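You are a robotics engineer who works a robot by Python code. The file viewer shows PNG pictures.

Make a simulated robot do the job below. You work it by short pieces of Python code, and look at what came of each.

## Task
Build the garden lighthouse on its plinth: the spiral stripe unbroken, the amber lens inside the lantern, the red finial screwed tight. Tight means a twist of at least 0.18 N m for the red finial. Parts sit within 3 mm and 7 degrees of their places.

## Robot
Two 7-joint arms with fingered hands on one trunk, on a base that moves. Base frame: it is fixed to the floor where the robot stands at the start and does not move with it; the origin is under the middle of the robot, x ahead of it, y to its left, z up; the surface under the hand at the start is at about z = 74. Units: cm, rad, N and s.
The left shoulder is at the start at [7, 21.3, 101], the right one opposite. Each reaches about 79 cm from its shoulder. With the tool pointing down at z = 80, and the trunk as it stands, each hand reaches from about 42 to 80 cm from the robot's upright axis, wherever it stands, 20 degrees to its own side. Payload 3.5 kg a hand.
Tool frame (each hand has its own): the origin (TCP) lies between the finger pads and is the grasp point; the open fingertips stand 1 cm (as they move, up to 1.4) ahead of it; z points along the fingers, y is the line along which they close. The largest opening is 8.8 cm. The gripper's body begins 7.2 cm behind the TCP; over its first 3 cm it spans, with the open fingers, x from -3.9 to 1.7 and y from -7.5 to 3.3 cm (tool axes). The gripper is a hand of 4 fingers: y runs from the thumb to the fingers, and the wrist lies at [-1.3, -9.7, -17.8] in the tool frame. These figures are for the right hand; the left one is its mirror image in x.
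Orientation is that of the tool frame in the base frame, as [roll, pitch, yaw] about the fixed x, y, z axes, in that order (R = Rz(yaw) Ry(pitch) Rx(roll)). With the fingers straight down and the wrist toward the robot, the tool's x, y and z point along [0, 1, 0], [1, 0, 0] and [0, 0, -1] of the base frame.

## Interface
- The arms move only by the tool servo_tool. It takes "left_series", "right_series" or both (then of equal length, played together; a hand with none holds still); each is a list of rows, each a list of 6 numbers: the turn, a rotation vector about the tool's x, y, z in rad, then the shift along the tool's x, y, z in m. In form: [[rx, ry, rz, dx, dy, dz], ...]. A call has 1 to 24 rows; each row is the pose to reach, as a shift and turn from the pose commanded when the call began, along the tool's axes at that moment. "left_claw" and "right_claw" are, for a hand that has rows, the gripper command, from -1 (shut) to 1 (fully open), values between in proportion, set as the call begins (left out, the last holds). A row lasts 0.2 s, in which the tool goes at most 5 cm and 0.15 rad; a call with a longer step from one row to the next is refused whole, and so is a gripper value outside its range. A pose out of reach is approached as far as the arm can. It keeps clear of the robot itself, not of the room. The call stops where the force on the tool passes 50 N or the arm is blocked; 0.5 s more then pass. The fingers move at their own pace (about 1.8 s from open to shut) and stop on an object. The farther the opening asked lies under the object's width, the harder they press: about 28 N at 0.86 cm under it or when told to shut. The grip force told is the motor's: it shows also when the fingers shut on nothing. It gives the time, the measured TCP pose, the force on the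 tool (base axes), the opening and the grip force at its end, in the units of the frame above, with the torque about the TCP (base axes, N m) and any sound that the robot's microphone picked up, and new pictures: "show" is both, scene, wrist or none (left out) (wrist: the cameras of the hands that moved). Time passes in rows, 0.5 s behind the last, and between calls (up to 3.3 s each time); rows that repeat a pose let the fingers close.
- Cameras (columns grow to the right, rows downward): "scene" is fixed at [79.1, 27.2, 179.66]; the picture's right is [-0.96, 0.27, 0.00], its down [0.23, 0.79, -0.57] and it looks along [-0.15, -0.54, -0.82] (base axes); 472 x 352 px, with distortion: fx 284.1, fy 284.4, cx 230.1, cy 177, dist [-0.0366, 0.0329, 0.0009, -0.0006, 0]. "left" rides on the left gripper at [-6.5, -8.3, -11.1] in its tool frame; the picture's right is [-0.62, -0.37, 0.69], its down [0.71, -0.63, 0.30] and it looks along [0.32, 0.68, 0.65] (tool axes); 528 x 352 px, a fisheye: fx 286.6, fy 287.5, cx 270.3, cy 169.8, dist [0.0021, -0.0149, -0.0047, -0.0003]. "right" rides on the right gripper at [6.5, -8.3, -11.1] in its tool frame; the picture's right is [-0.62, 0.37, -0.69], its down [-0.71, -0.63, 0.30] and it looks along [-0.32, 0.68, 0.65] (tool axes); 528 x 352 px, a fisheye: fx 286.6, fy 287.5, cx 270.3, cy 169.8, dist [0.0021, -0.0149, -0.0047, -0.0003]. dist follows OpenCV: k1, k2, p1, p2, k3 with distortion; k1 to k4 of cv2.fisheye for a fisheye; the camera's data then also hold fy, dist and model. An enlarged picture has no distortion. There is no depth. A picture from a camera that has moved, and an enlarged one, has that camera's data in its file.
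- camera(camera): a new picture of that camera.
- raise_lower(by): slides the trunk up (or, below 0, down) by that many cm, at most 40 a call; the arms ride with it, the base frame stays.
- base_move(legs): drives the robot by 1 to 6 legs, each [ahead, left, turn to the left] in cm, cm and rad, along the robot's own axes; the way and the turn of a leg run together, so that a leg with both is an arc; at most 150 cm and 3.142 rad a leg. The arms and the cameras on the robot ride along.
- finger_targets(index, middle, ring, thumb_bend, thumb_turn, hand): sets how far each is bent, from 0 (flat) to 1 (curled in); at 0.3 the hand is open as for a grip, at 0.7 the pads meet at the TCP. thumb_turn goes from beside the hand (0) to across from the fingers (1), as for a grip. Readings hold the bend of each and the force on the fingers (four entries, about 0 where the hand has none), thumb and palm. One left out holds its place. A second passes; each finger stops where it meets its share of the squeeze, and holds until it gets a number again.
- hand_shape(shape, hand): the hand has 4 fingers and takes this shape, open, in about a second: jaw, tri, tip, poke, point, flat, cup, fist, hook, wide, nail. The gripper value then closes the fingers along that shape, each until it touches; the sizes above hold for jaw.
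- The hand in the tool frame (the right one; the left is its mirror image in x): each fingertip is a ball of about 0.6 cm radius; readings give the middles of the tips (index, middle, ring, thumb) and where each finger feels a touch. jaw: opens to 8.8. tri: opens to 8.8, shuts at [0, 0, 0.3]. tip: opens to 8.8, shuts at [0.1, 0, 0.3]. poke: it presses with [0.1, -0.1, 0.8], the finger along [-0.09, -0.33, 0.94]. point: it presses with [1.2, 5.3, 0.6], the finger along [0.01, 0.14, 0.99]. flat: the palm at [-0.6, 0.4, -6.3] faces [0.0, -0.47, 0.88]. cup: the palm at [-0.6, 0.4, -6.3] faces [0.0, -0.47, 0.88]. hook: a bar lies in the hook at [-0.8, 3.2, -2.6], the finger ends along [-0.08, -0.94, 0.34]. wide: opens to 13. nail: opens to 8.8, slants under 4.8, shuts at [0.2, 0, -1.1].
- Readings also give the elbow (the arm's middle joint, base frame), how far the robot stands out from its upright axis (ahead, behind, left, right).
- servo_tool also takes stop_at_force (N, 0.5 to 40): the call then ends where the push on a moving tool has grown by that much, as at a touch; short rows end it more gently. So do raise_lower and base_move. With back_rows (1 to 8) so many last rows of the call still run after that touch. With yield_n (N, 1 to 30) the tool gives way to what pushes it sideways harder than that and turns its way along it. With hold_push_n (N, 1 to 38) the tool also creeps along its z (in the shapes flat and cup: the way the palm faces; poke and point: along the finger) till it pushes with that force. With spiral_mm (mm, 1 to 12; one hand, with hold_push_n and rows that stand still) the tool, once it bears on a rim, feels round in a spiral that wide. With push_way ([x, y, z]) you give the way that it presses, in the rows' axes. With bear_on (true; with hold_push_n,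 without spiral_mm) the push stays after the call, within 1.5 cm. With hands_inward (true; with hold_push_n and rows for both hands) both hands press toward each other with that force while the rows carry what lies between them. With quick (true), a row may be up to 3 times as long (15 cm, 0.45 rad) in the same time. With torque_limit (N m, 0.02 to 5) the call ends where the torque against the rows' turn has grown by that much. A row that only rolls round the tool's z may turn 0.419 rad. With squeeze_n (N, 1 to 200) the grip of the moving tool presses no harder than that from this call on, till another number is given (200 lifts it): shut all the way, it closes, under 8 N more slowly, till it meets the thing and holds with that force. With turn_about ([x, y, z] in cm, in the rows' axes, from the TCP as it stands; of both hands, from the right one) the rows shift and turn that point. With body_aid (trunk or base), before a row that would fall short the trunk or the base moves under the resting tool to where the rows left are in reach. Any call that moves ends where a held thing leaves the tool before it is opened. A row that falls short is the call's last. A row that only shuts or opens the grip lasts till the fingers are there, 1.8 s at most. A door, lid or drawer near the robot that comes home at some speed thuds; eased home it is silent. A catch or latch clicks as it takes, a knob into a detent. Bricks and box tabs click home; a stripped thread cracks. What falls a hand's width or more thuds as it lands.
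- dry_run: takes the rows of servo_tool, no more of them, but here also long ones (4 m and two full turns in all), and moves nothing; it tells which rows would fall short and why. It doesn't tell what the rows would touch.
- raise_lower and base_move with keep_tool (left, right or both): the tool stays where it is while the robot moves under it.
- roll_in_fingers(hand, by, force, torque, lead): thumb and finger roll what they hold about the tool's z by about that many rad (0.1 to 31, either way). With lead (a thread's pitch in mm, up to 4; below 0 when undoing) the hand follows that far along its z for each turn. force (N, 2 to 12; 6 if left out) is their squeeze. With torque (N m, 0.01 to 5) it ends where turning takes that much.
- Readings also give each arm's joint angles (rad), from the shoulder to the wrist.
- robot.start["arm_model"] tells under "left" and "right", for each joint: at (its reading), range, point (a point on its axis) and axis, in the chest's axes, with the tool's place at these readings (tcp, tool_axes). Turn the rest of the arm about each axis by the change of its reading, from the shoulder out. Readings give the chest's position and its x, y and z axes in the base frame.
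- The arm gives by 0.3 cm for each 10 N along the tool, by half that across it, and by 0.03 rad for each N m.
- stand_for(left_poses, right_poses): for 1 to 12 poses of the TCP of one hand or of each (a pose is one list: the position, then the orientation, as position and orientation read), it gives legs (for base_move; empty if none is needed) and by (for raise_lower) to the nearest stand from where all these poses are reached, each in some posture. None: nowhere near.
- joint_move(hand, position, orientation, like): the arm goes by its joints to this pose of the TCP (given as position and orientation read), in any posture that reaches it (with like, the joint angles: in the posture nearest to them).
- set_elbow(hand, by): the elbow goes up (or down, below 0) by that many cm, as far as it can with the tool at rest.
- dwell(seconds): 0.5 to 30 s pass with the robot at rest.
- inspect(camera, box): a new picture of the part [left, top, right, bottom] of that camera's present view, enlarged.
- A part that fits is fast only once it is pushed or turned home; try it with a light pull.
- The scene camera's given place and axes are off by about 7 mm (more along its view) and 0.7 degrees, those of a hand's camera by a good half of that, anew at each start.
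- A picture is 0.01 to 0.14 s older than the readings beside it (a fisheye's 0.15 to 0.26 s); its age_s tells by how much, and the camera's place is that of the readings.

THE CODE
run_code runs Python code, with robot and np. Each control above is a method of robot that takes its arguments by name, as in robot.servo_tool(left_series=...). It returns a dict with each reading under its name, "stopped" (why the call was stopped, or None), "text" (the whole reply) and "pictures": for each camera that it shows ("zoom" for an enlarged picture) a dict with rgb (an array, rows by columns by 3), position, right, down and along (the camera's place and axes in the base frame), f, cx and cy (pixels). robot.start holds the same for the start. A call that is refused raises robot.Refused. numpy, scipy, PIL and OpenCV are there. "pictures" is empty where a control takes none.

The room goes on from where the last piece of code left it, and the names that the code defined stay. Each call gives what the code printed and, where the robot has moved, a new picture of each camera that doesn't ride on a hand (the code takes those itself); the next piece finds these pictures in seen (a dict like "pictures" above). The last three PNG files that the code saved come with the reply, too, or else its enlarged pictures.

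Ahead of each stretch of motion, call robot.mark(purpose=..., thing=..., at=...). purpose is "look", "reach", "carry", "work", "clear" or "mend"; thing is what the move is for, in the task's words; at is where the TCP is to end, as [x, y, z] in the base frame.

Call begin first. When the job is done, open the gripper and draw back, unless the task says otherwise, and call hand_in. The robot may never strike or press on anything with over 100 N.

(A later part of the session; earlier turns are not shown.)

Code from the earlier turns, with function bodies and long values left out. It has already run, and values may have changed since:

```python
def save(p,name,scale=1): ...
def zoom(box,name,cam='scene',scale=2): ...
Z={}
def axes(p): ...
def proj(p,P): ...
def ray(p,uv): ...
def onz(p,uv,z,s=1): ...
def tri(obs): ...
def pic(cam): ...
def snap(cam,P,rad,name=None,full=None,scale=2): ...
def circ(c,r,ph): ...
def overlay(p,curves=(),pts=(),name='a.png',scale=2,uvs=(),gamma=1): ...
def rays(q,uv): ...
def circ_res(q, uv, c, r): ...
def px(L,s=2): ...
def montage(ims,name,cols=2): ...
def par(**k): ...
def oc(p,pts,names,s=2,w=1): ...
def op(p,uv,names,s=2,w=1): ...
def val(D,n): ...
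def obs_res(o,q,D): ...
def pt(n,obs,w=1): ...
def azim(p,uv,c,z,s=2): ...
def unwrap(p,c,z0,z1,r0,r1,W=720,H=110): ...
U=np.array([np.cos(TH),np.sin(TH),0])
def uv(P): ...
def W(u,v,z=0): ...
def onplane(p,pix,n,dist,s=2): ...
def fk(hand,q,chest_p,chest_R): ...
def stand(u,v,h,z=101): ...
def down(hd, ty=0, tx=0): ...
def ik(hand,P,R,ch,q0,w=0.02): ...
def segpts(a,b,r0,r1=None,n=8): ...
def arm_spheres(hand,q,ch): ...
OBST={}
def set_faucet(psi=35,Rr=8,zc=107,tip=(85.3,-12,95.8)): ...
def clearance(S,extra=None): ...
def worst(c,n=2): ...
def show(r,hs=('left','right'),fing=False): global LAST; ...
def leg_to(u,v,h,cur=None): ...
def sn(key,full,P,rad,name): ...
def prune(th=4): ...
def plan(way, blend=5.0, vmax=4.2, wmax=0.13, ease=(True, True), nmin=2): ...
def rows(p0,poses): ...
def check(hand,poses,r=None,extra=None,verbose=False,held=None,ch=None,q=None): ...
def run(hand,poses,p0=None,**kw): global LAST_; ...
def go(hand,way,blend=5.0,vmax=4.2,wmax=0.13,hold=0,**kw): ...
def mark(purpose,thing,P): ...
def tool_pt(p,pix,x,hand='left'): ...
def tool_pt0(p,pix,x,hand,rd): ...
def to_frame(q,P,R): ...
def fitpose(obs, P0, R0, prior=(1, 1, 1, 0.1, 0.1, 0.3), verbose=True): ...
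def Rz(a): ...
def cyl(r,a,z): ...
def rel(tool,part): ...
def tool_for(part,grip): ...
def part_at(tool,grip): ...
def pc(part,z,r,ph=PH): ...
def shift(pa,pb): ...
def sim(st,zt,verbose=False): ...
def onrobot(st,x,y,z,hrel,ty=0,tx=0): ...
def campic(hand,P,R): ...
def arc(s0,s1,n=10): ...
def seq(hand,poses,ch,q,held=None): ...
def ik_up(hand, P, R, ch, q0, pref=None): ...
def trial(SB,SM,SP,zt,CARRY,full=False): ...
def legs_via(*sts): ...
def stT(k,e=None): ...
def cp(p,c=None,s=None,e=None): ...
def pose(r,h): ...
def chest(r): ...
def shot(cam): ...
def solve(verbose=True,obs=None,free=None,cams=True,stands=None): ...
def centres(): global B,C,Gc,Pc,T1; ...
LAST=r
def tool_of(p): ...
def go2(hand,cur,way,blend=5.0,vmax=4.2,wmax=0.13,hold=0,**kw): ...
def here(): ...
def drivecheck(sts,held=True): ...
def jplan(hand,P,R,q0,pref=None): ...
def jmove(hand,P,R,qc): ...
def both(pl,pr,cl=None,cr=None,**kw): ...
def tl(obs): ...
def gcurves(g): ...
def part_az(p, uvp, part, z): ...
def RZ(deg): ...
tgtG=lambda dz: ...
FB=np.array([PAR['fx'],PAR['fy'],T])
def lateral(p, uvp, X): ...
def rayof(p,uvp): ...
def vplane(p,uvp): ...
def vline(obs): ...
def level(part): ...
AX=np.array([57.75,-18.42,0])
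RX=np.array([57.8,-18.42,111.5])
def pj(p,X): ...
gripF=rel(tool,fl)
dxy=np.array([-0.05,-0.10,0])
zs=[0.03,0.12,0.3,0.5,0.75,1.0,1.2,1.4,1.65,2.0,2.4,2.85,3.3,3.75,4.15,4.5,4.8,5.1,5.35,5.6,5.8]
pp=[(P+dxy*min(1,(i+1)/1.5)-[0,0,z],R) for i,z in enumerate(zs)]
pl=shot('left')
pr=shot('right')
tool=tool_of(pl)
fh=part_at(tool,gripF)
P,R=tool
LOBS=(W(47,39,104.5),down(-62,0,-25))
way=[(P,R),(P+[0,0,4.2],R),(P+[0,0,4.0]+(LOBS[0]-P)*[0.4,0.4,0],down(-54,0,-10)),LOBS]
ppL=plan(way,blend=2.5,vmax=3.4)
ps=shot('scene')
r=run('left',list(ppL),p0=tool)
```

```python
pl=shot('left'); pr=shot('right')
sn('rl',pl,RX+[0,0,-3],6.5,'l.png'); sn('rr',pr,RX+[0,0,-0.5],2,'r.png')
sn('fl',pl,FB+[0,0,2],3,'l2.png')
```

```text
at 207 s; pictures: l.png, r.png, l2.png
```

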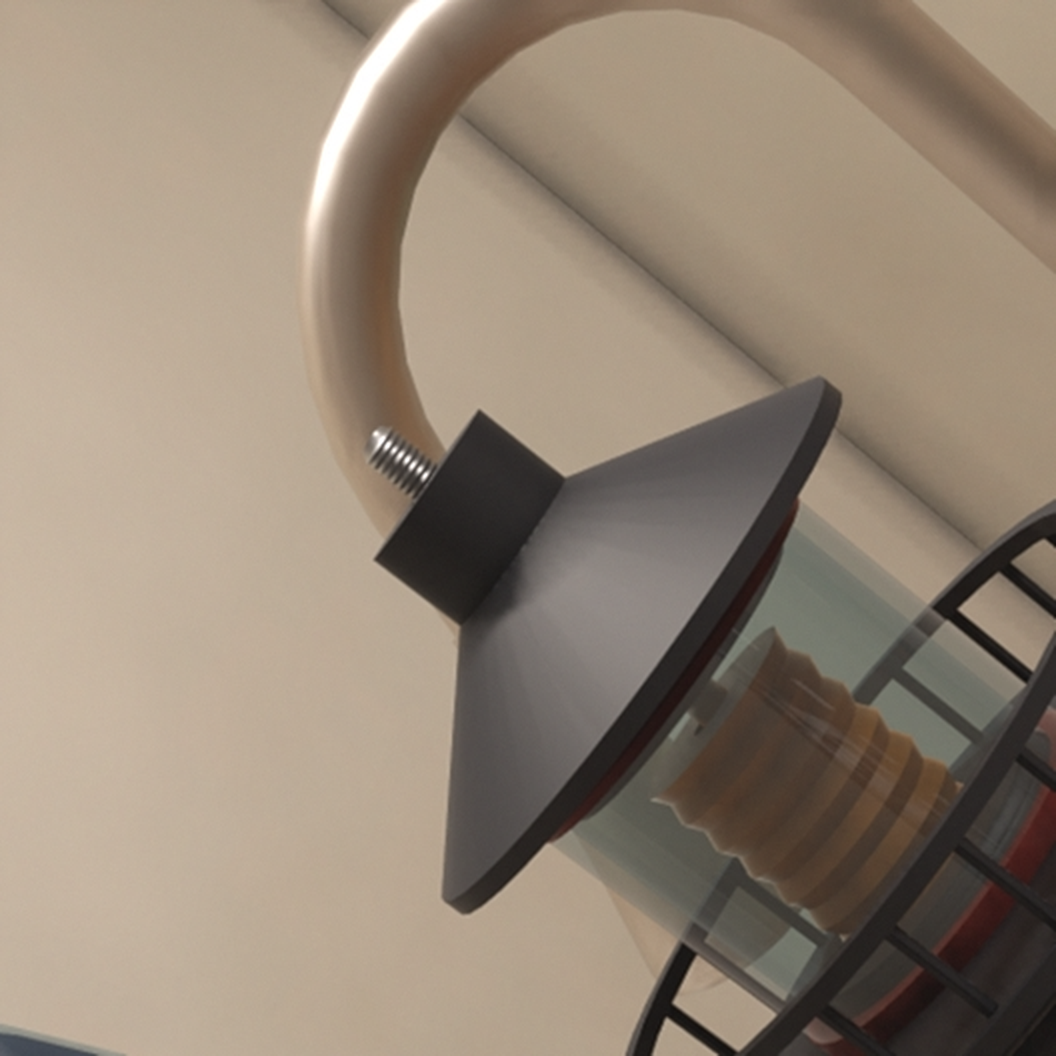

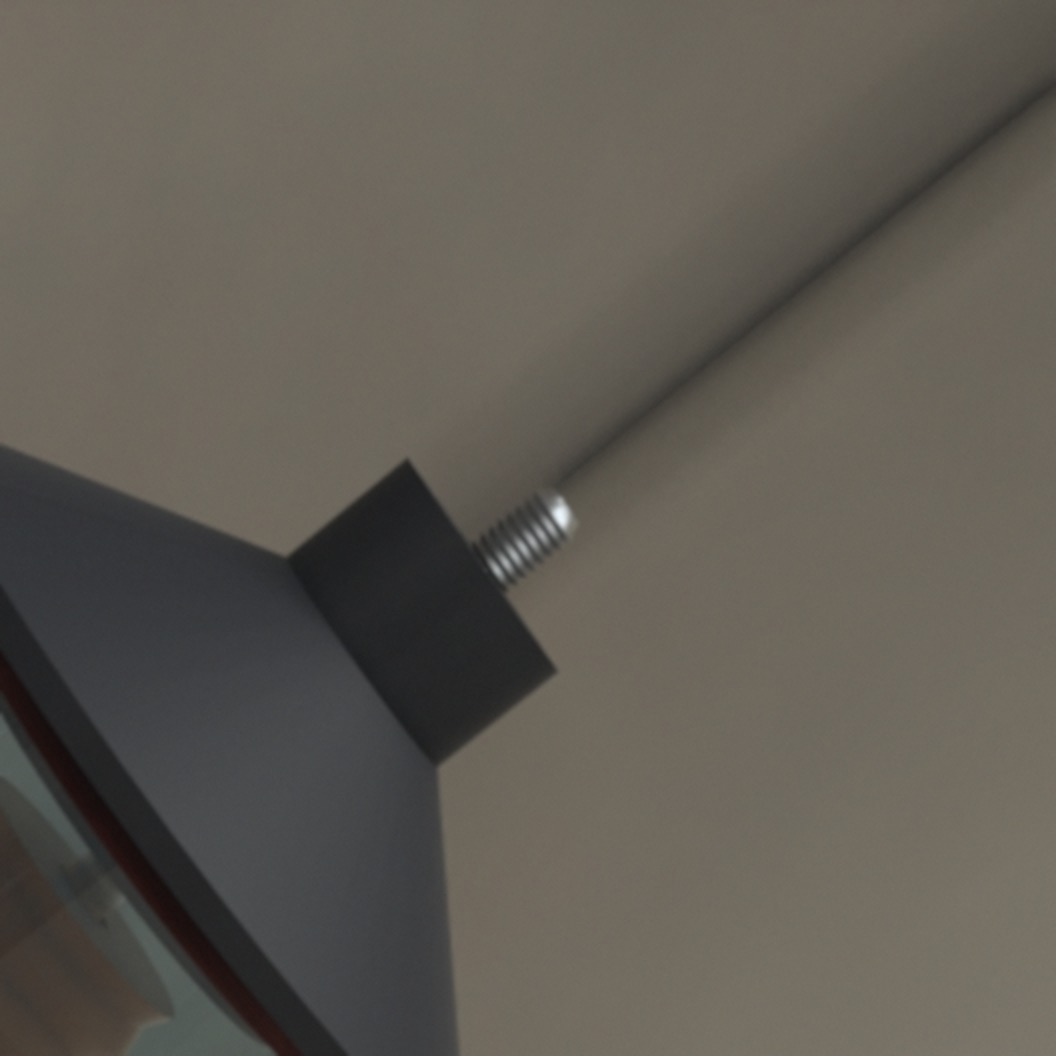

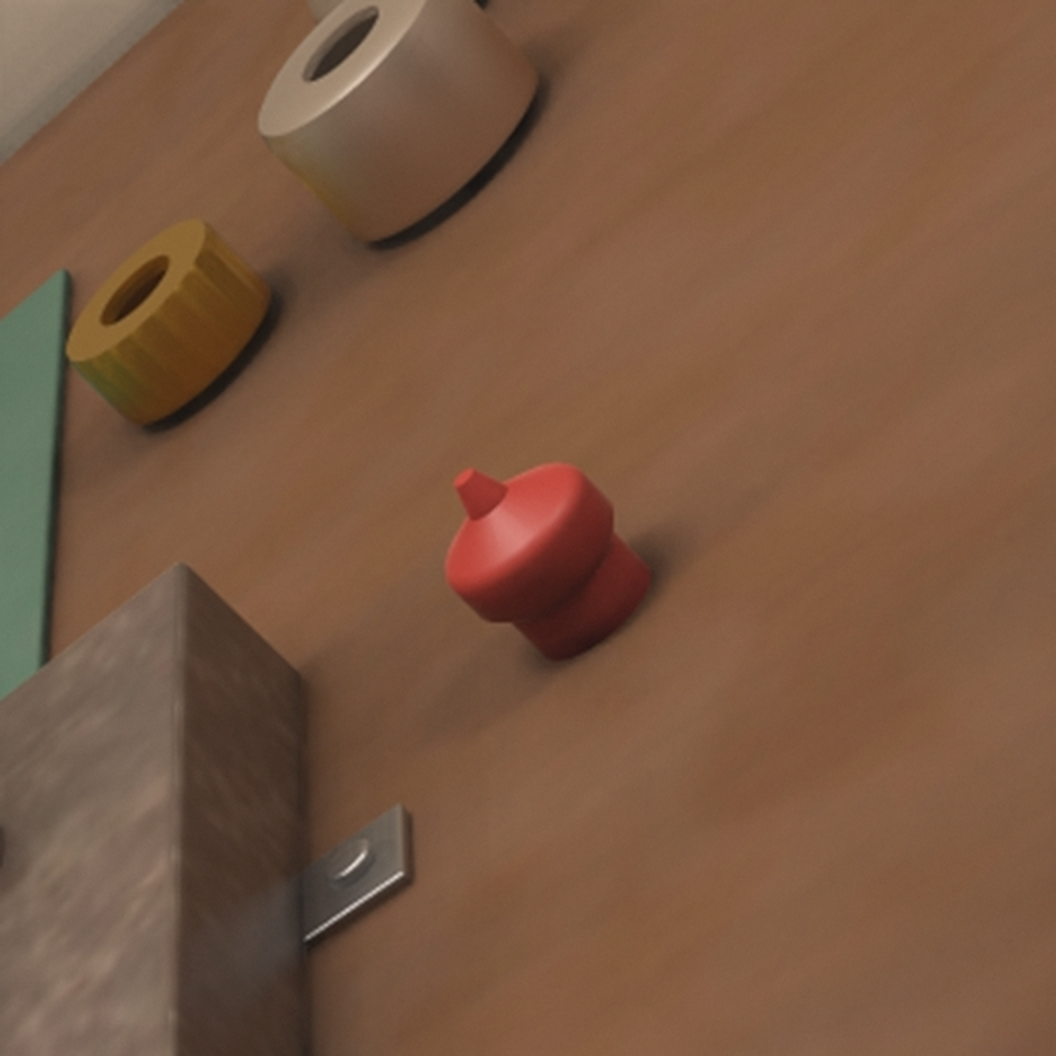

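```python
RT2,e=tri([(cp(Z['rl']),(372,437),2),(cp(Z['rr']),(567,507),2)]); print(RT2,e)
KT,e=tri([(cp(Z['rl']),(427,485),2),(cp(Z['rr']),(482,565),2)]); print(KT,e)
f0=(FB,np.eye(3))
overlay(Z['fl'],[pc(f0,0,1.1),pc(f0,1.45,1.4),pc(f0,2.33,1.4),pc(f0,3.67,0.15)],name='l.png',scale=2)
PR,RR=pose(LAST,'right')
for h in (30,45,60,75):
    Rf=down(h); Pf=FB+[0,0,1.9+0.3]
    p1=plan([(PR,RR),(Pf+[0,0,9]-1.5*U,Rf),(Pf+[0,0,4],Rf),(Pf,Rf)],blend=4,vmax=3.4)
    Pu=RT2+[0,0,2.2+1.0]
    p2=plan([(Pf,Rf),(Pf+(Pu-Pf)*[0.3,0.3,1.05]-2*U,Rf),(Pu,Rf)],blend=10)
    print(h,len(p1),len(p2)); check('right',p1); check('right',list(p1)+list(p2))
```

```text
[ 57.92 -18.44 111.4 ] [0.08, 0.08]
[ 57.96 -18.34 110.49] [0.08, 0.08]
30 13 19
ik err 0.00 q end [ 1.83  0.67 -0.28  1.46 -0.72 -0.04 -1.09] [(0.6, 'table', 'fing'), (2.1, 'faucet', 'fing'), (14.3, 'rail', 'fing'), (15.0, 'roof', 'fing'), (16.5, 'lantern', 'fing')]
ik err 0.00 q end [ 2.94 -0.4   0.05  1.79 -0.58 -0.35  0.15] [(0.6, 'table', 'fing'), (2.1, 'faucet', 'fing'), (4.9, 'roof', 'fing'), (5.2, 'rod', 'fing'), (7.3, 'lantern', 'fing')]
45 13 19
ik err 0.00 q end [ 1.76  0.7  -0.24  1.3  -0.8  -0.26 -1.23] [(0.6, 'table', 'fing'), (3.3, 'faucet', 'fing'), (14.3, 'rail', 'fing'), (15.0, 'roof', 'fing'), (16.5, 'lantern', 'fing')]
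ik err 0.00 q end [ 2.86 -0.25  0.08  1.74 -0.61 -0.41 -0.13] [(0.6, 'table', 'fing'), (3.3, 'faucet', 'fing'), (4.4, 'roof', 'fing'), (4.6, 'rod', 'fing'), (7.0, 'lantern', 'fing')]
60 13 19
ik err 0.00 q end [ 1.67  0.72 -0.17  1.12 -0.86 -0.5  -1.34] [(0.5, 'table', 'fing'), (4.8, 'faucet', 'fing'), (14.2, 'rail', 'fing'), (15.0, 'roof', 'fing'), (16.5, 'lantern', 'fing')]
ik err 0.00 q end [ 2.76 -0.15  0.1   1.65 -0.69 -0.52 -0.35] [(0.5, 'table', 'fing'), (3.9, 'rod', 'fing'), (3.9, 'roof', 'fing'), (4.8, 'faucet', 'fing'), (6.9, 'lantern', 'fing')]
75 13 19
ik err 0.00 q end [ 1.56  0.74 -0.03  0.91 -0.89 -0.77 -1.45] [(0.5, 'table', 'fing'), (6.1, 'faucet', 'fing'), (14.2, 'rail', 'fing'), (15.0, 'roof', 'fing'), (16.4, 'lantern', 'fing')]
ik err 0.00 q end [ 2.66 -0.05  0.16  1.53 -0.74 -0.68 -0.55] [(0.5, 'table', 'fing'), (3.0, 'rod', 'fing'), (3.4, 'roof', 'fing'), (6.1, 'faucet', 'fing'), (6.8, 'lantern', 'fing')]
at 207 s; pictures: l.png
```

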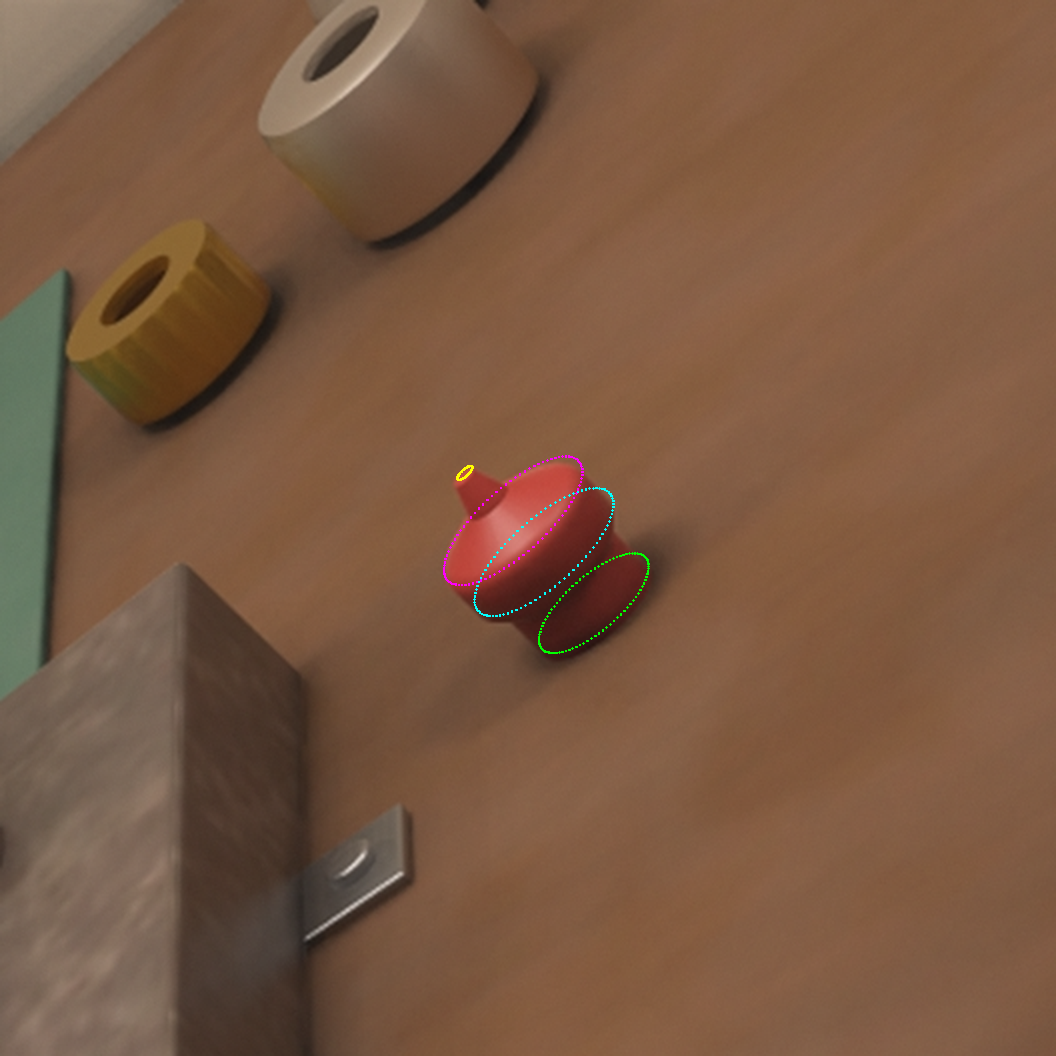

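```python
HF=65; Rf=down(HF); xf=Rf[:,0]; yf=Rf[:,1]
Pf=FB+[0,0,1.85+0.3]
mark('reach','red finial',Pf)
r=robot.hand_shape(shape='tip',hand='right'); show(r,('right',),True)
PR,RR=pose(LAST,'right')
p1=plan([(PR,RR),(Pf+[0,0,9]-1.5*U,Rf),(Pf+[0,0,4],Rf),(Pf+[0,0,0.6],Rf)],blend=4,vmax=3.4)
r=run('right',list(p1)+[p1[-1]],right_claw=0.2); show(r,('right',),True)
```

```text
t 208.2 stopped: None base [ 9.59 15.83] -0.3 chest z 116.83 {}
  right uv [ 46.92  -8.2  104.29] hd 61.9 z [ 0.2   0.38 -0.9 ] F [-0.6, 0.3, 0.0] M [-0.02, -0.02, 0.0] w 8.23 grip 0.1 q [2.754, 0.475, -0.745, 2.258, -1.107, -0.468, -1.484] elb [ 28.05 -20.79 139.25]
   tips [[0.07, 5.02, 0.19], [-0.82, -0.13, -3.69], [-2.12, -0.44, -4.05], [0.1, -5.19, -0.01]] bend [0.3, 0.91, 0.91, 0.26, 0.96] ff [0.0, 0.0, 0.0, 0.1, 0.0, 0.1] {}
t 212.0 stopped: None base [ 9.59 15.83] -0.3 chest z 116.81 {}
  right uv [ 56.27 -24.7   76.86] hd 65.0 z [ 0.  0. -1.] F [-0.1, 0.1, 1.0] M [0.04, -0.05, 0.01] w 5.27 grip 0.2 q [1.681, 0.728, -0.162, 1.091, -0.881, -0.581, -1.386] elb [ 38.34 -25.45 116.35]
   tips [[0.03, 3.21, 0.4], [-0.71, -0.31, -3.82], [-2.09, -0.63, -4.55], [0.05, -3.35, 0.2]] bend [0.46, 0.93, 0.95, 0.47, 0.99] ff [0.0, 0.1, 0.0, 0.0, 0.0, 0.1] {}
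t 212.0 stopped: None base [ 9.59 15.83] -0.3 chest z 116.81 {}
  right uv [ 56.27 -24.7   76.86] hd 65.0 z [ 0.  0. -1.] F [-0.1, 0.1, 1.0] M [0.04, -0.05, 0.01] w 5.27 grip 0.2 q [1.681, 0.728, -0.162, 1.091, -0.881, -0.581, -1.386] elb [ 38.34 -25.45 116.35]
   tips [[0.03, 3.21, 0.4], [-0.71, -0.31, -3.82], [-2.09, -0.63, -4.55], [0.05, -3.35, 0.2]] bend [0.46, 0.93, 0.95, 0.47, 0.99] ff [0.0, 0.1, 0.0, 0.0, 0.0, 0.1] {}
at 212 s; pictures: scene
```

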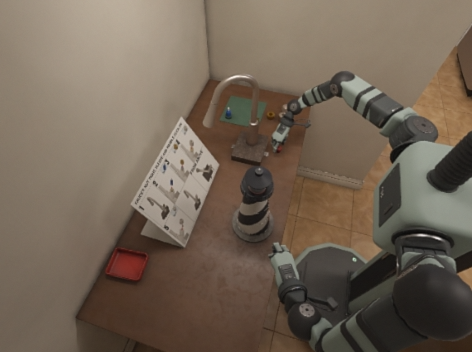

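```python
pl=shot('left'); pr=shot('right'); tool=tool_of(pr)
sn('a',pr,FB+[0,0,2],3.5,'r.png'); sn('b',pl,FB+[0,0,3],4,'l.png')
overlay(Z['a'],[pc(f0,0,1.1),pc(f0,1.45,1.4),pc(f0,2.33,1.4),pc(f0,3.67,0.15)],name='r2.png',scale=2)
```

```text
at 212 s; pictures: r.png, l.png, r2.png
```

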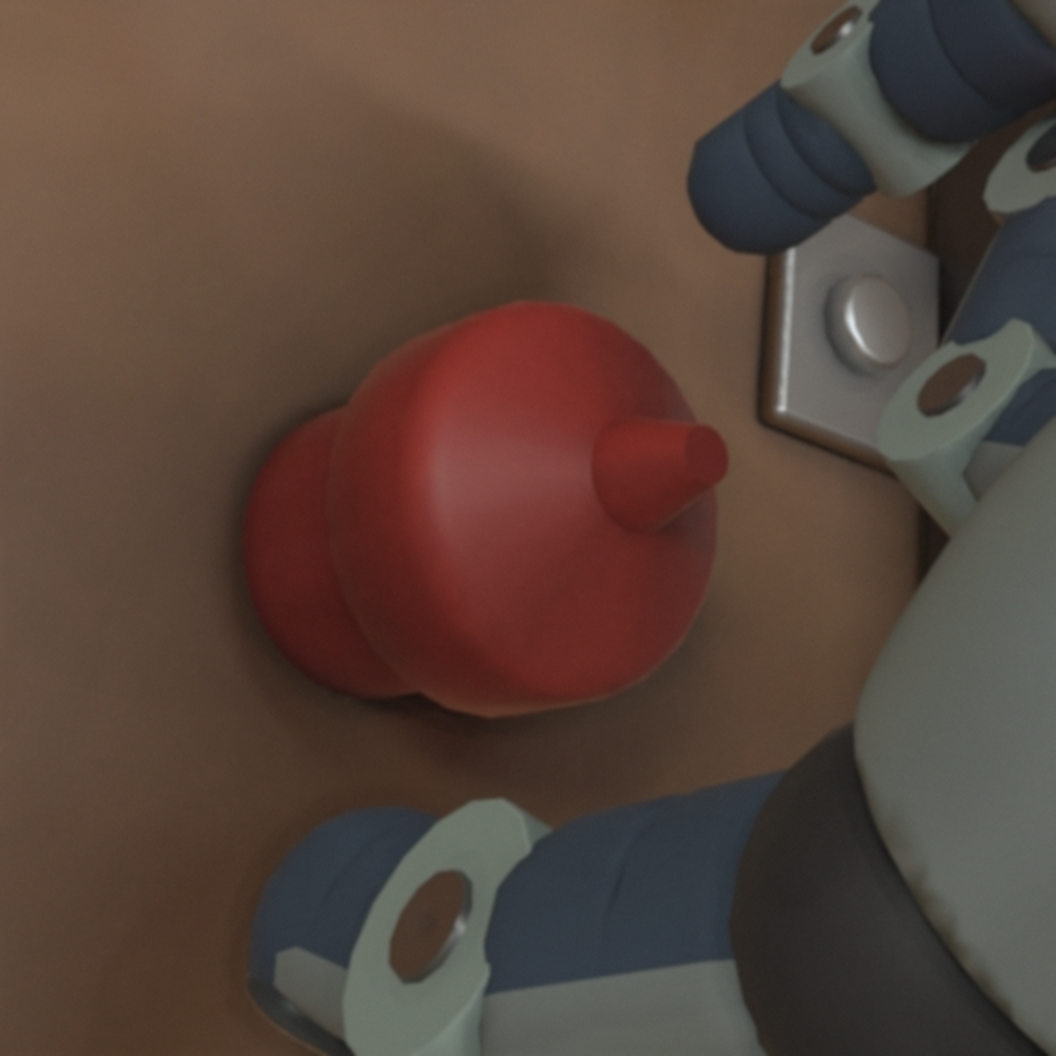

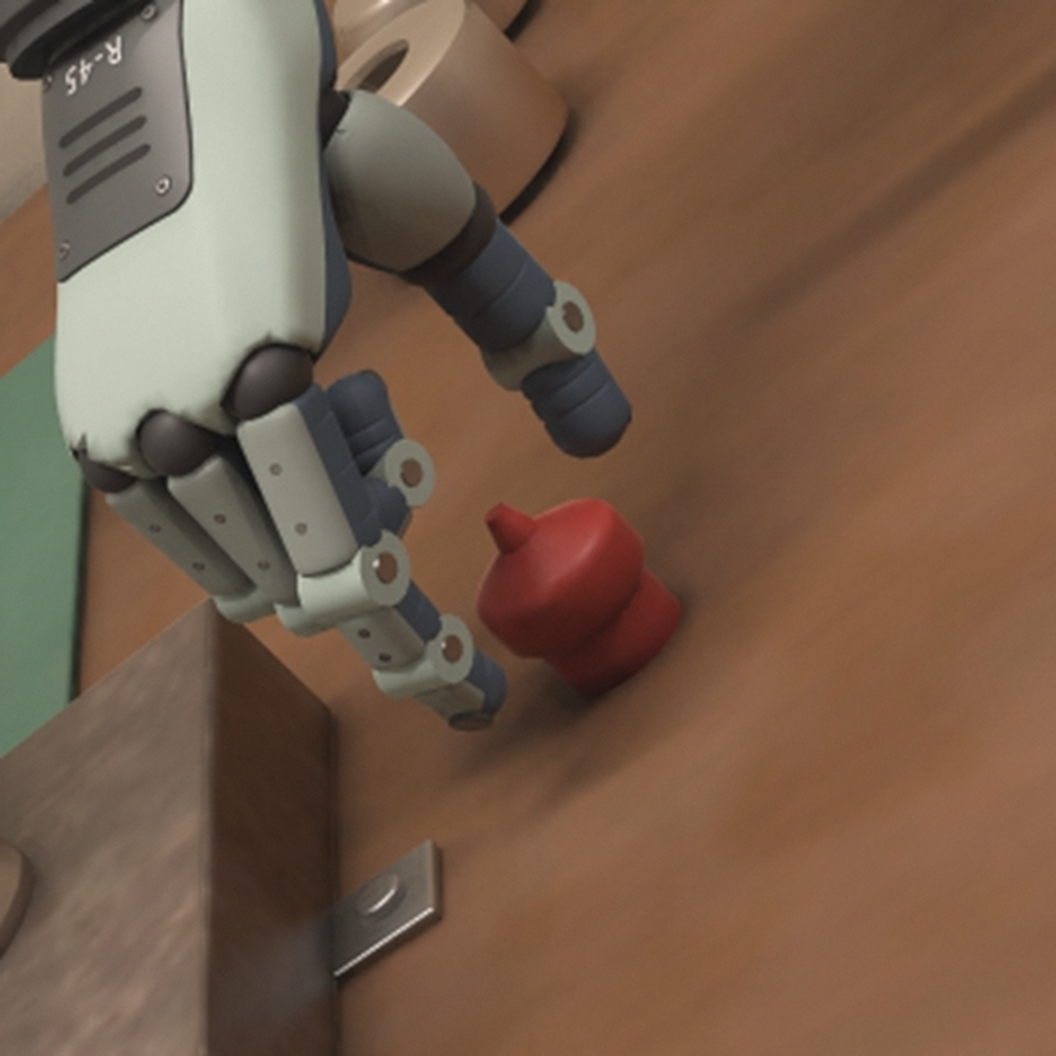

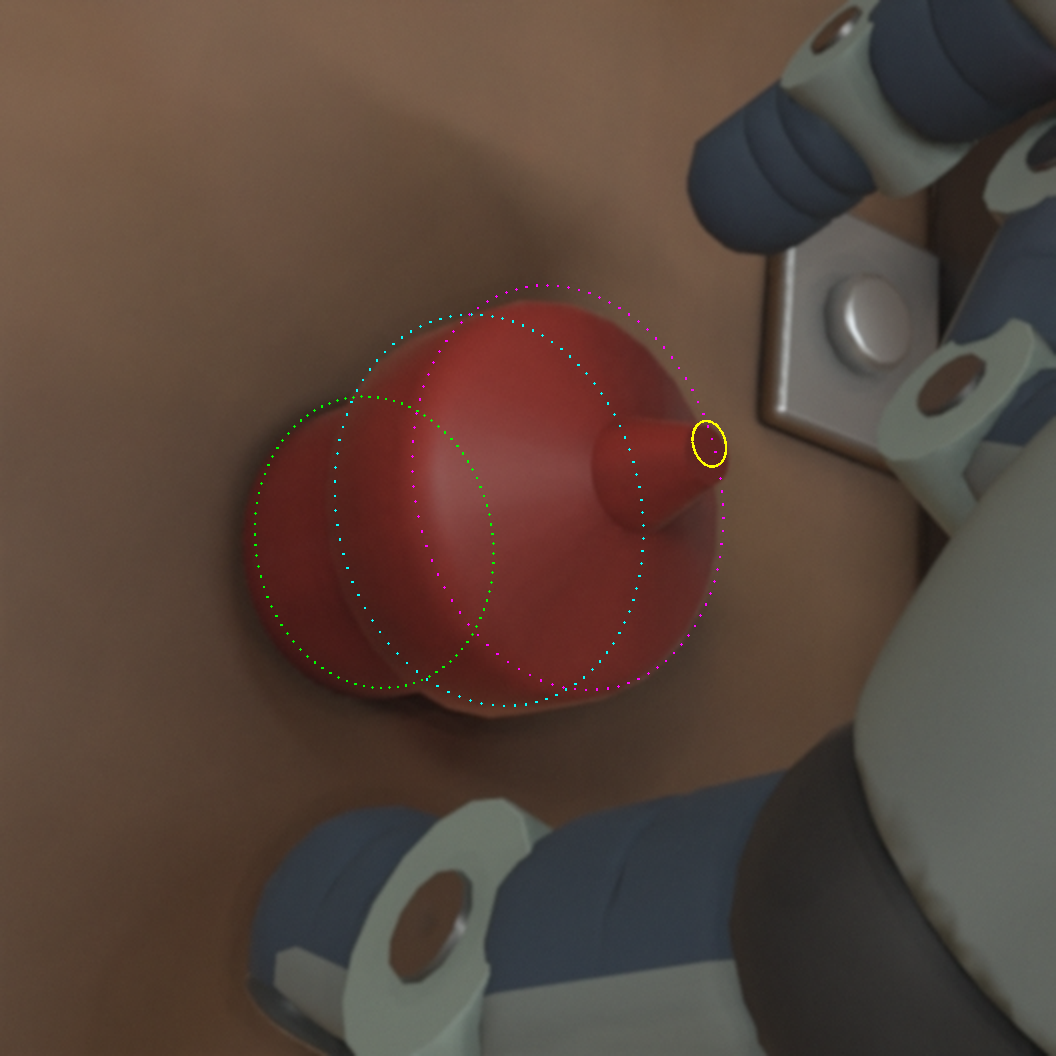

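```python
def fin_obs(p,spike,base,lo,hi):
    o=[('p',p,spike,(0,0,3.67))]
    if base: o.append(('c',p,base,(0,1.1)))
    if lo: o.append(('c',p,lo,(1.45,1.4)))
    if hi: o.append(('c',p,hi,(2.3,1.38)))
    return o
o=fin_obs(Z['a'],(706,456),[(244,535),(265,460),(320,416),(262,620),(310,675),(380,697)],[(328,500),(350,405),(345,600),(400,675),(480,715)],[(540,301),(620,330),(685,400),(716,520),(690,630),(620,690)])
o+= [('p',Z['b'],(494,513),(0,0,3.67))]
k1=fitpose(o,FB,np.eye(3),prior=(1,1,0.2,0.005,0.005,0.003))
d=tool[1].T@(k1[0]-tool[0]); print(d)
for t in LAST['right_fingertips']: print(pj(Z['a'],tool[0]+tool[1]@np.array(t)))
```

```text
fit [ 56.18 -24.76  74.08] axis [0. 0. 1.] az 32.6 sd [0.03 0.01 0.03 0.   0.   0.  ] rms [0.3, 0.9, 0.4, 0.9, 0.9]
[ 0.11 -0.11  2.9 ]
[763.   175.26]
[1142.02  473.57]
[1373.67  652.88]
[385.55 913.12]
at 212 s; pictures: none, as the robot has not moved
```

```python
P,R=tool
Pk2=P+0.08*xf-0.04*yf-[0,0,0.72]
r=run('right',[(P+(Pk2-P)*0.6,R),(Pk2,R)],p0=tool)
r=robot.servo_tool(right_series=[[0]*6],right_claw=-1,squeeze_n=8); show(r,('right',),True)
```

```text
t 212.8 stopped: None base [ 9.59 15.83] -0.3 chest z 116.81 {}
  right uv [ 56.15 -24.68  76.2 ] hd 65.0 z [ 0.  0. -1.] F [-0.1, 0.9, 0.2] M [0.02, 0.04, -0.05] w 5.27 grip 0.1 q [1.656, 0.726, -0.15, 1.082, -0.881, -0.571, -1.391] elb [ 38.35 -25.53 115.65]
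   tips [[0.03, 3.21, 0.4], [-0.71, -0.31, -3.82], [-2.09, -0.63, -4.55], [0.05, -3.35, 0.2]] bend [0.46, 0.93, 0.95, 0.47, 0.99] ff [0.0, 0.0, 0.1, 0.0, 0.0, 0.0] {}
t 214.5 stopped: None base [ 9.59 15.83] -0.3 chest z 116.81 {}
  right uv [ 56.15 -24.68  76.21] hd 65.0 z [ 0.  0. -1.] F [1.1, -0.1, -0.8] M [-0.03, -0.02, 0.02] w 2.3 grip 7.5 q [1.656, 0.726, -0.15, 1.082, -0.88, -0.571, -1.391] elb [ 38.35 -25.53 115.65]
   tips [[-0.01, 1.51, 0.28], [-0.71, -0.36, -4.08], [-2.18, -0.67, -4.83], [-0.02, -2.0, 0.18]] bend [0.62, 0.94, 0.96, 0.57, 1.0] ff [5.9, 0.0, 0.0, 0.1, 5.9, 0.1] {'right_touch': [[0.03, 1.07, 0.37], None, None, [-0.14, -1.62, 0.3]]}
at 215 s; pictures: scene
```

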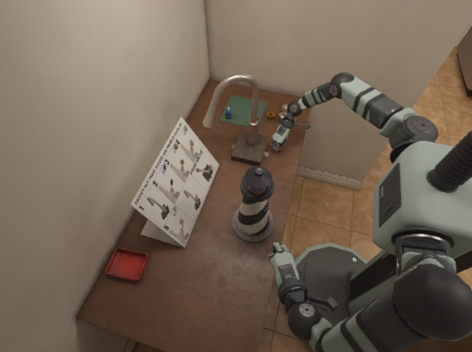

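```python
pl=shot('left'); pr=shot('right'); tool=tool_of(pr)
sn('a',pr,FB+[0,0,2],3.5,'r.png'); sn('b',pl,FB+[0,0,3],4,'l.png')
```

```text
at 215 s; pictures: r.png, l.png
```

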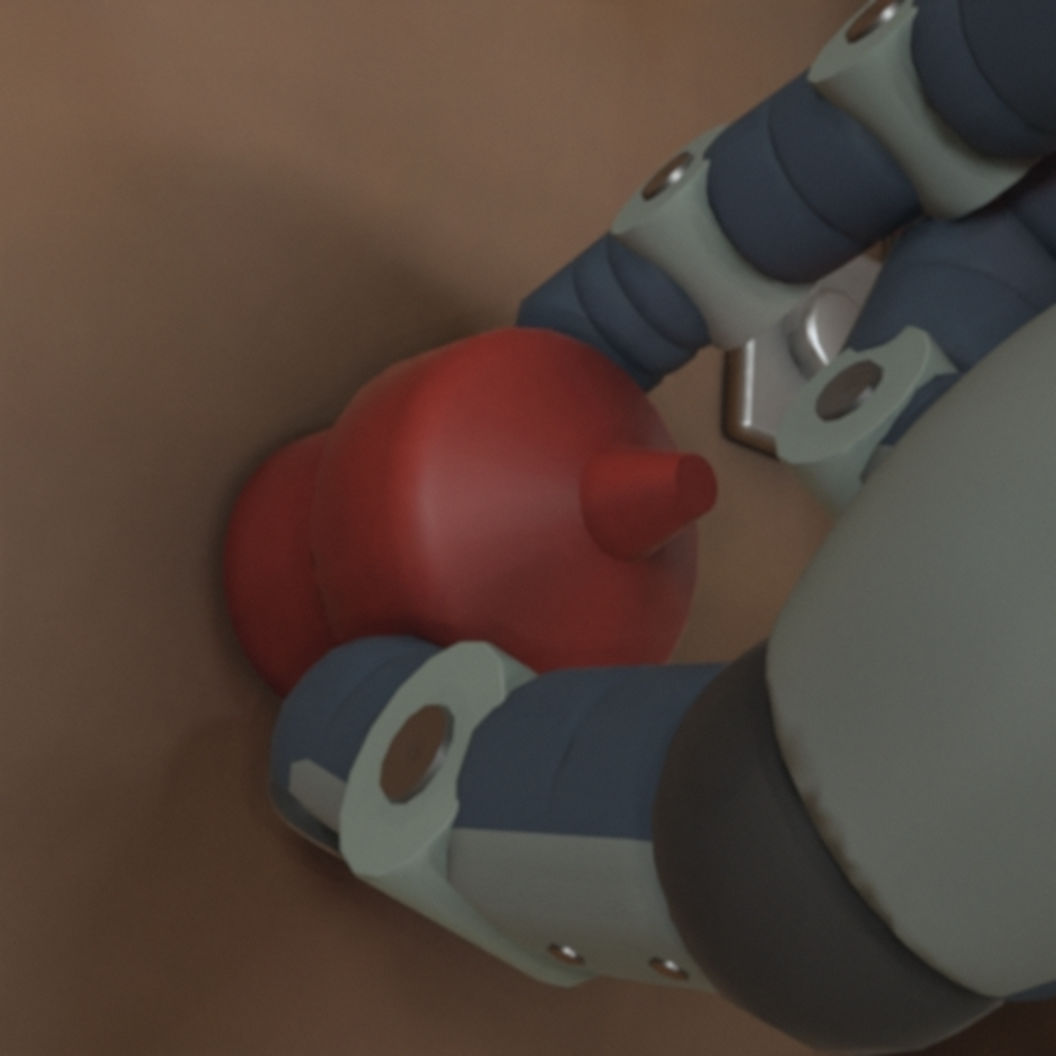

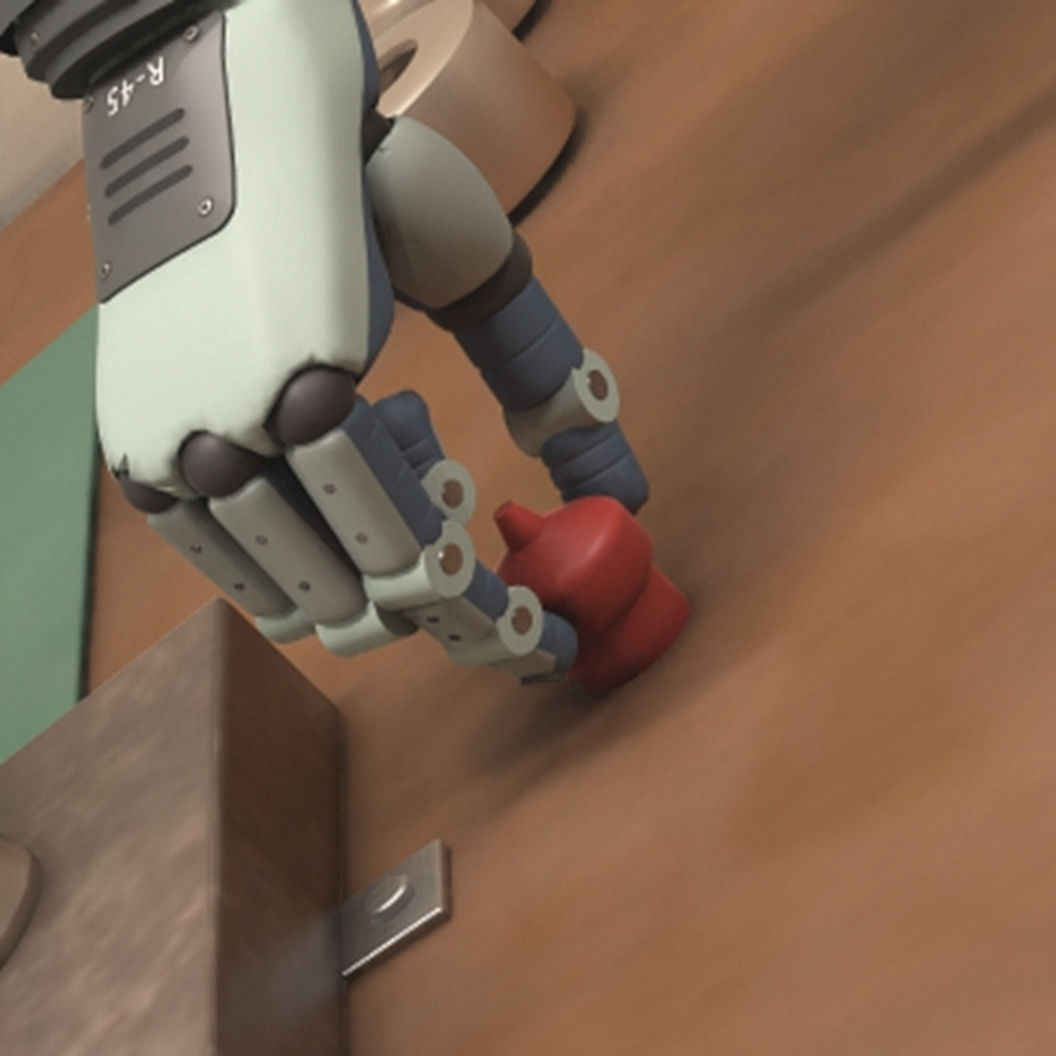

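```python
P,R=tool
mark('carry','red finial',RT2+[0,0,2.0])
r=run('right',[(P+[0,0,z],R) for z in (0.3,1.0,2.2,3.5)],p0=tool); show(r,('right',),True)
pl=shot('left'); pr=shot('right'); tool=tool_of(pr)
sn('a',pr,tool[0]-[0,0,0.15],3.5,'r.png'); sn('b',pl,tool[0]+[0,0,0.8],4,'l.png')
```

```text
t 215.8 stopped: None base [ 9.59 15.83] -0.3 chest z 116.81 {}
  right uv [ 56.13 -24.54  79.66] hd 65.0 z [ 0.  0. -1.] F [1.1, 0.2, -0.3] M [0.01, 0.02, 0.03] w 2.31 grip 8.7 q [1.808, 0.705, -0.253, 1.197, -0.885, -0.571, -1.393] elb [ 38.18 -25.02 119.46]
   tips [[-0.01, 1.51, 0.28], [-0.69, -0.2, -4.97], [-2.11, -0.44, -5.38], [-0.02, -2.0, 0.18]] bend [0.61, 1.0, 1.0, 0.57, 1.0] ff [6.8, 0.0, 0.0, 0.1, 6.8, 0.0] {'right_touch': [[0.02, 1.09, 0.41], None, None, [-0.04, -1.6, 0.26]]}
t 215.8 stopped: None base [ 9.59 15.83] -0.3 chest z 116.81 {}
  right uv [ 56.13 -24.54  79.66] hd 65.0 z [ 0.  0. -1.] F [1.1, 0.2, -0.3] M [0.01, 0.02, 0.03] w 2.31 grip 8.7 q [1.808, 0.705, -0.253, 1.197, -0.885, -0.571, -1.393] elb [ 38.18 -25.02 119.46]
   tips [[-0.01, 1.51, 0.28], [-0.69, -0.2, -4.97], [-2.11, -0.44, -5.38], [-0.02, -2.0, 0.18]] bend [0.61, 1.0, 1.0, 0.57, 1.0] ff [6.8, 0.0, 0.0, 0.1, 6.8, 0.0] {'right_touch': [[0.02, 1.09, 0.41], None, None, [-0.04, -1.6, 0.26]]}
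at 216 s; pictures: scene, r.png, l.png
```

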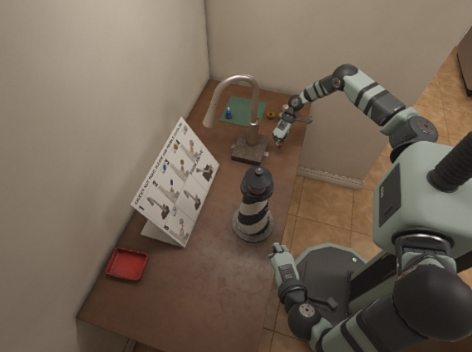

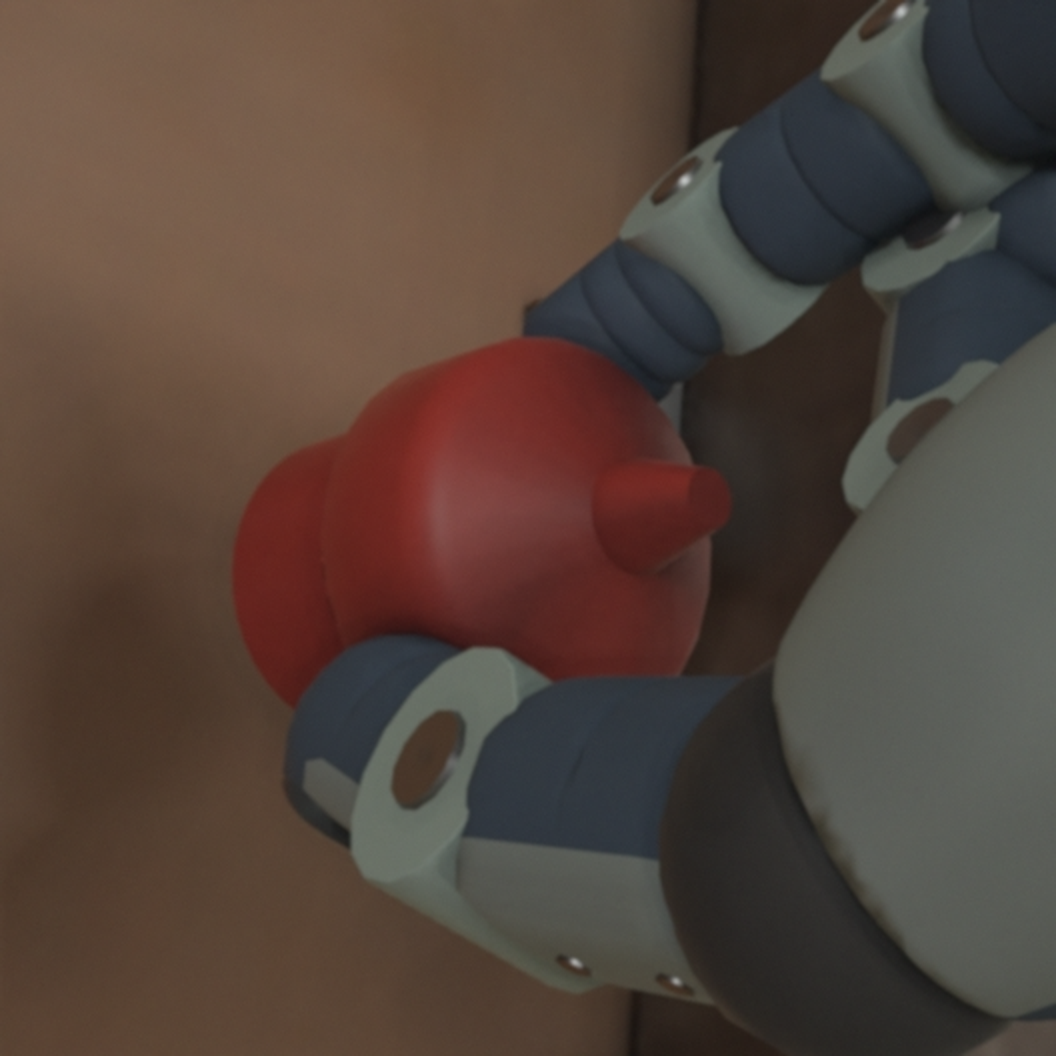

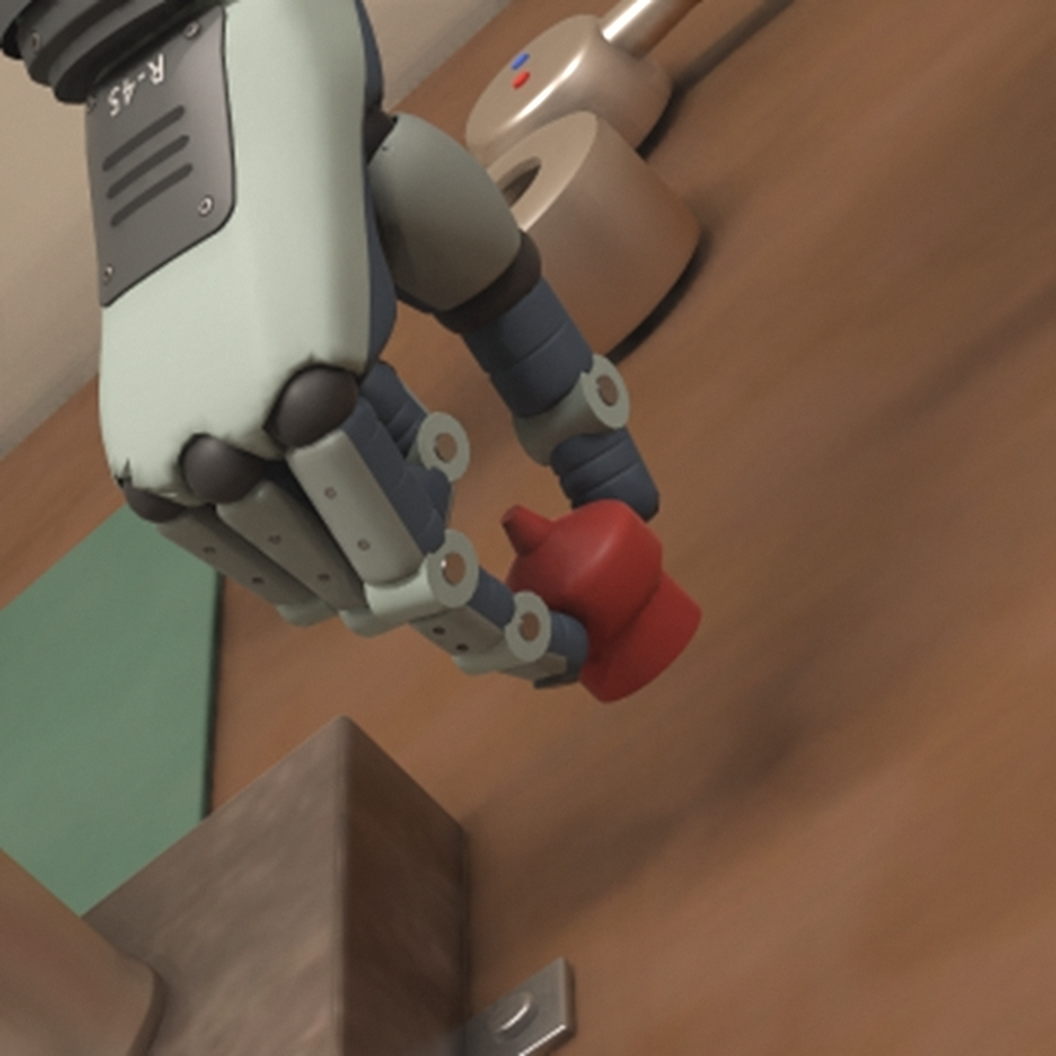

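```python
P,R=tool
HP=85; Rp=down(HP)
Pu=np.array([57.86,-18.4,111.45])+[0,0,2.15+1.0]+0.25*Rp[:,1]
pp=plan([(P,R),(P+(Pu-P)*[0.45,0.45,1.05]-2*U,down(75)),(Pu,Rp)],blend=12,vmax=3.6)
print(len(pp))
for q in pp[-8:]: print(uv(q[0]),round(np.hypot(*(q[0]-RX)[:2]),1))
check('right',pp)
tt=[(Pu-[0,0,1.4]-0.25*Rp[:,1]+0.25*down(h)[:,1],down(h)) for h in np.linspace(85,25,7)]
check('right',list(pp)+tt)
d=robot.dry_run(right_series=rows(tool,pp)); print(d['text'])
if 'every row is in reach' in d['text']:
    r=run('right',list(pp)+[pp[-1]]*2,p0=tool); show(r,('right',),True)
```

```text
20
[ 56.02  -3.28 114.13] 19.0
[ 56.38  -0.04 115.14] 15.8
[ 56.83   3.33 115.48] 12.4
[ 57.32   6.71 115.32] 9.0
[ 57.83  10.09 115.05] 5.5
[ 58.26  12.98 114.83] 2.6
[ 58.55  14.91 114.68] 0.7
[ 58.69  15.87 114.6 ] 0.3
ik err 0.00 q end [ 2.58 -0.03  0.18  1.42 -0.84 -0.78 -0.61] [(2.8, 'rod', 'fing'), (3.4, 'roof', 'fing'), (5.0, 'table', 'fing'), (5.7, 'faucet', 'fing'), (6.8, 'lantern', 'fing')]
ik err 0.00 q end [ 2.93 -0.3   0.22  1.83 -0.3  -0.35  0.13] [(2.8, 'rod', 'fing'), (3.4, 'roof', 'fing'), (5.0, 'table', 'fing'), (5.7, 'faucet', 'fing'), (6.2, 'lantern', 'fing')]
every row is in reach
right fingertips at the last pose, as now bent (base frame): [[58.9, -17.1, 114.1], [58.5, -18.9, 119.4], [59.4, -20.0, 119.8], [56.8, -19.9, 114.3]]
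t 221.2 stopped: None base [ 9.59 15.83] -0.3 chest z 116.81 {}
  right uv [ 58.56  15.5  114.31] hd 84.8 z [-0. -0. -1.] F [0.4, -1.0, 1.0] M [0.0, 0.02, -0.01] w 2.31 grip 8.1 q [2.595, -0.038, 0.161, 1.454, -0.848, -0.766, -0.614] elb [ 34.44  -3.62 140.71]
   tips [[-0.01, 1.51, 0.28], [-0.69, -0.2, -4.97], [-2.16, -0.36, -5.53], [-0.02, -2.0, 0.18]] bend [0.62, 1.0, 1.0, 0.57, 1.0] ff [6.6, 0.0, 0.0, 0.0, 6.6, 0.1] {'right_touch': [[-0.04, 1.12, 0.39], None, None, [-0.12, -1.65, 0.19]]}
t 221.2 stopped: None base [ 9.59 15.83] -0.3 chest z 116.81 {}
  right uv [ 58.56  15.5  114.31] hd 84.8 z [-0. -0. -1.] F [0.4, -1.0, 1.0] M [0.0, 0.02, -0.01] w 2.31 grip 8.1 q [2.595, -0.038, 0.161, 1.454, -0.848, -0.766, -0.614] elb [ 34.44  -3.62 140.71]
   tips [[-0.01, 1.51, 0.28], [-0.69, -0.2, -4.97], [-2.16, -0.36, -5.53], [-0.02, -2.0, 0.18]] bend [0.62, 1.0, 1.0, 0.57, 1.0] ff [6.6, 0.0, 0.0, 0.0, 6.6, 0.1] {'right_touch': [[-0.04, 1.12, 0.39], None, None, [-0.12, -1.65, 0.19]]}
at 221 s; pictures: scene
```

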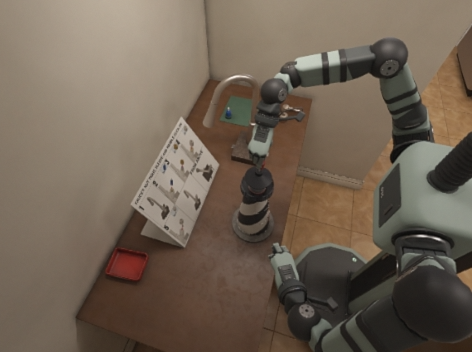

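```python
pl=shot('left'); pr=shot('right'); tool=tool_of(pr); print(tool[0])
sn('a',pr,RX+[0,0,1.5],3.5,'r.png'); sn('b',pl,RX+[0,0,1.5],2.5,'l.png')
```

```text
[ 57.84 -18.4  114.38]
at 221 s; pictures: r.png, l.png
```

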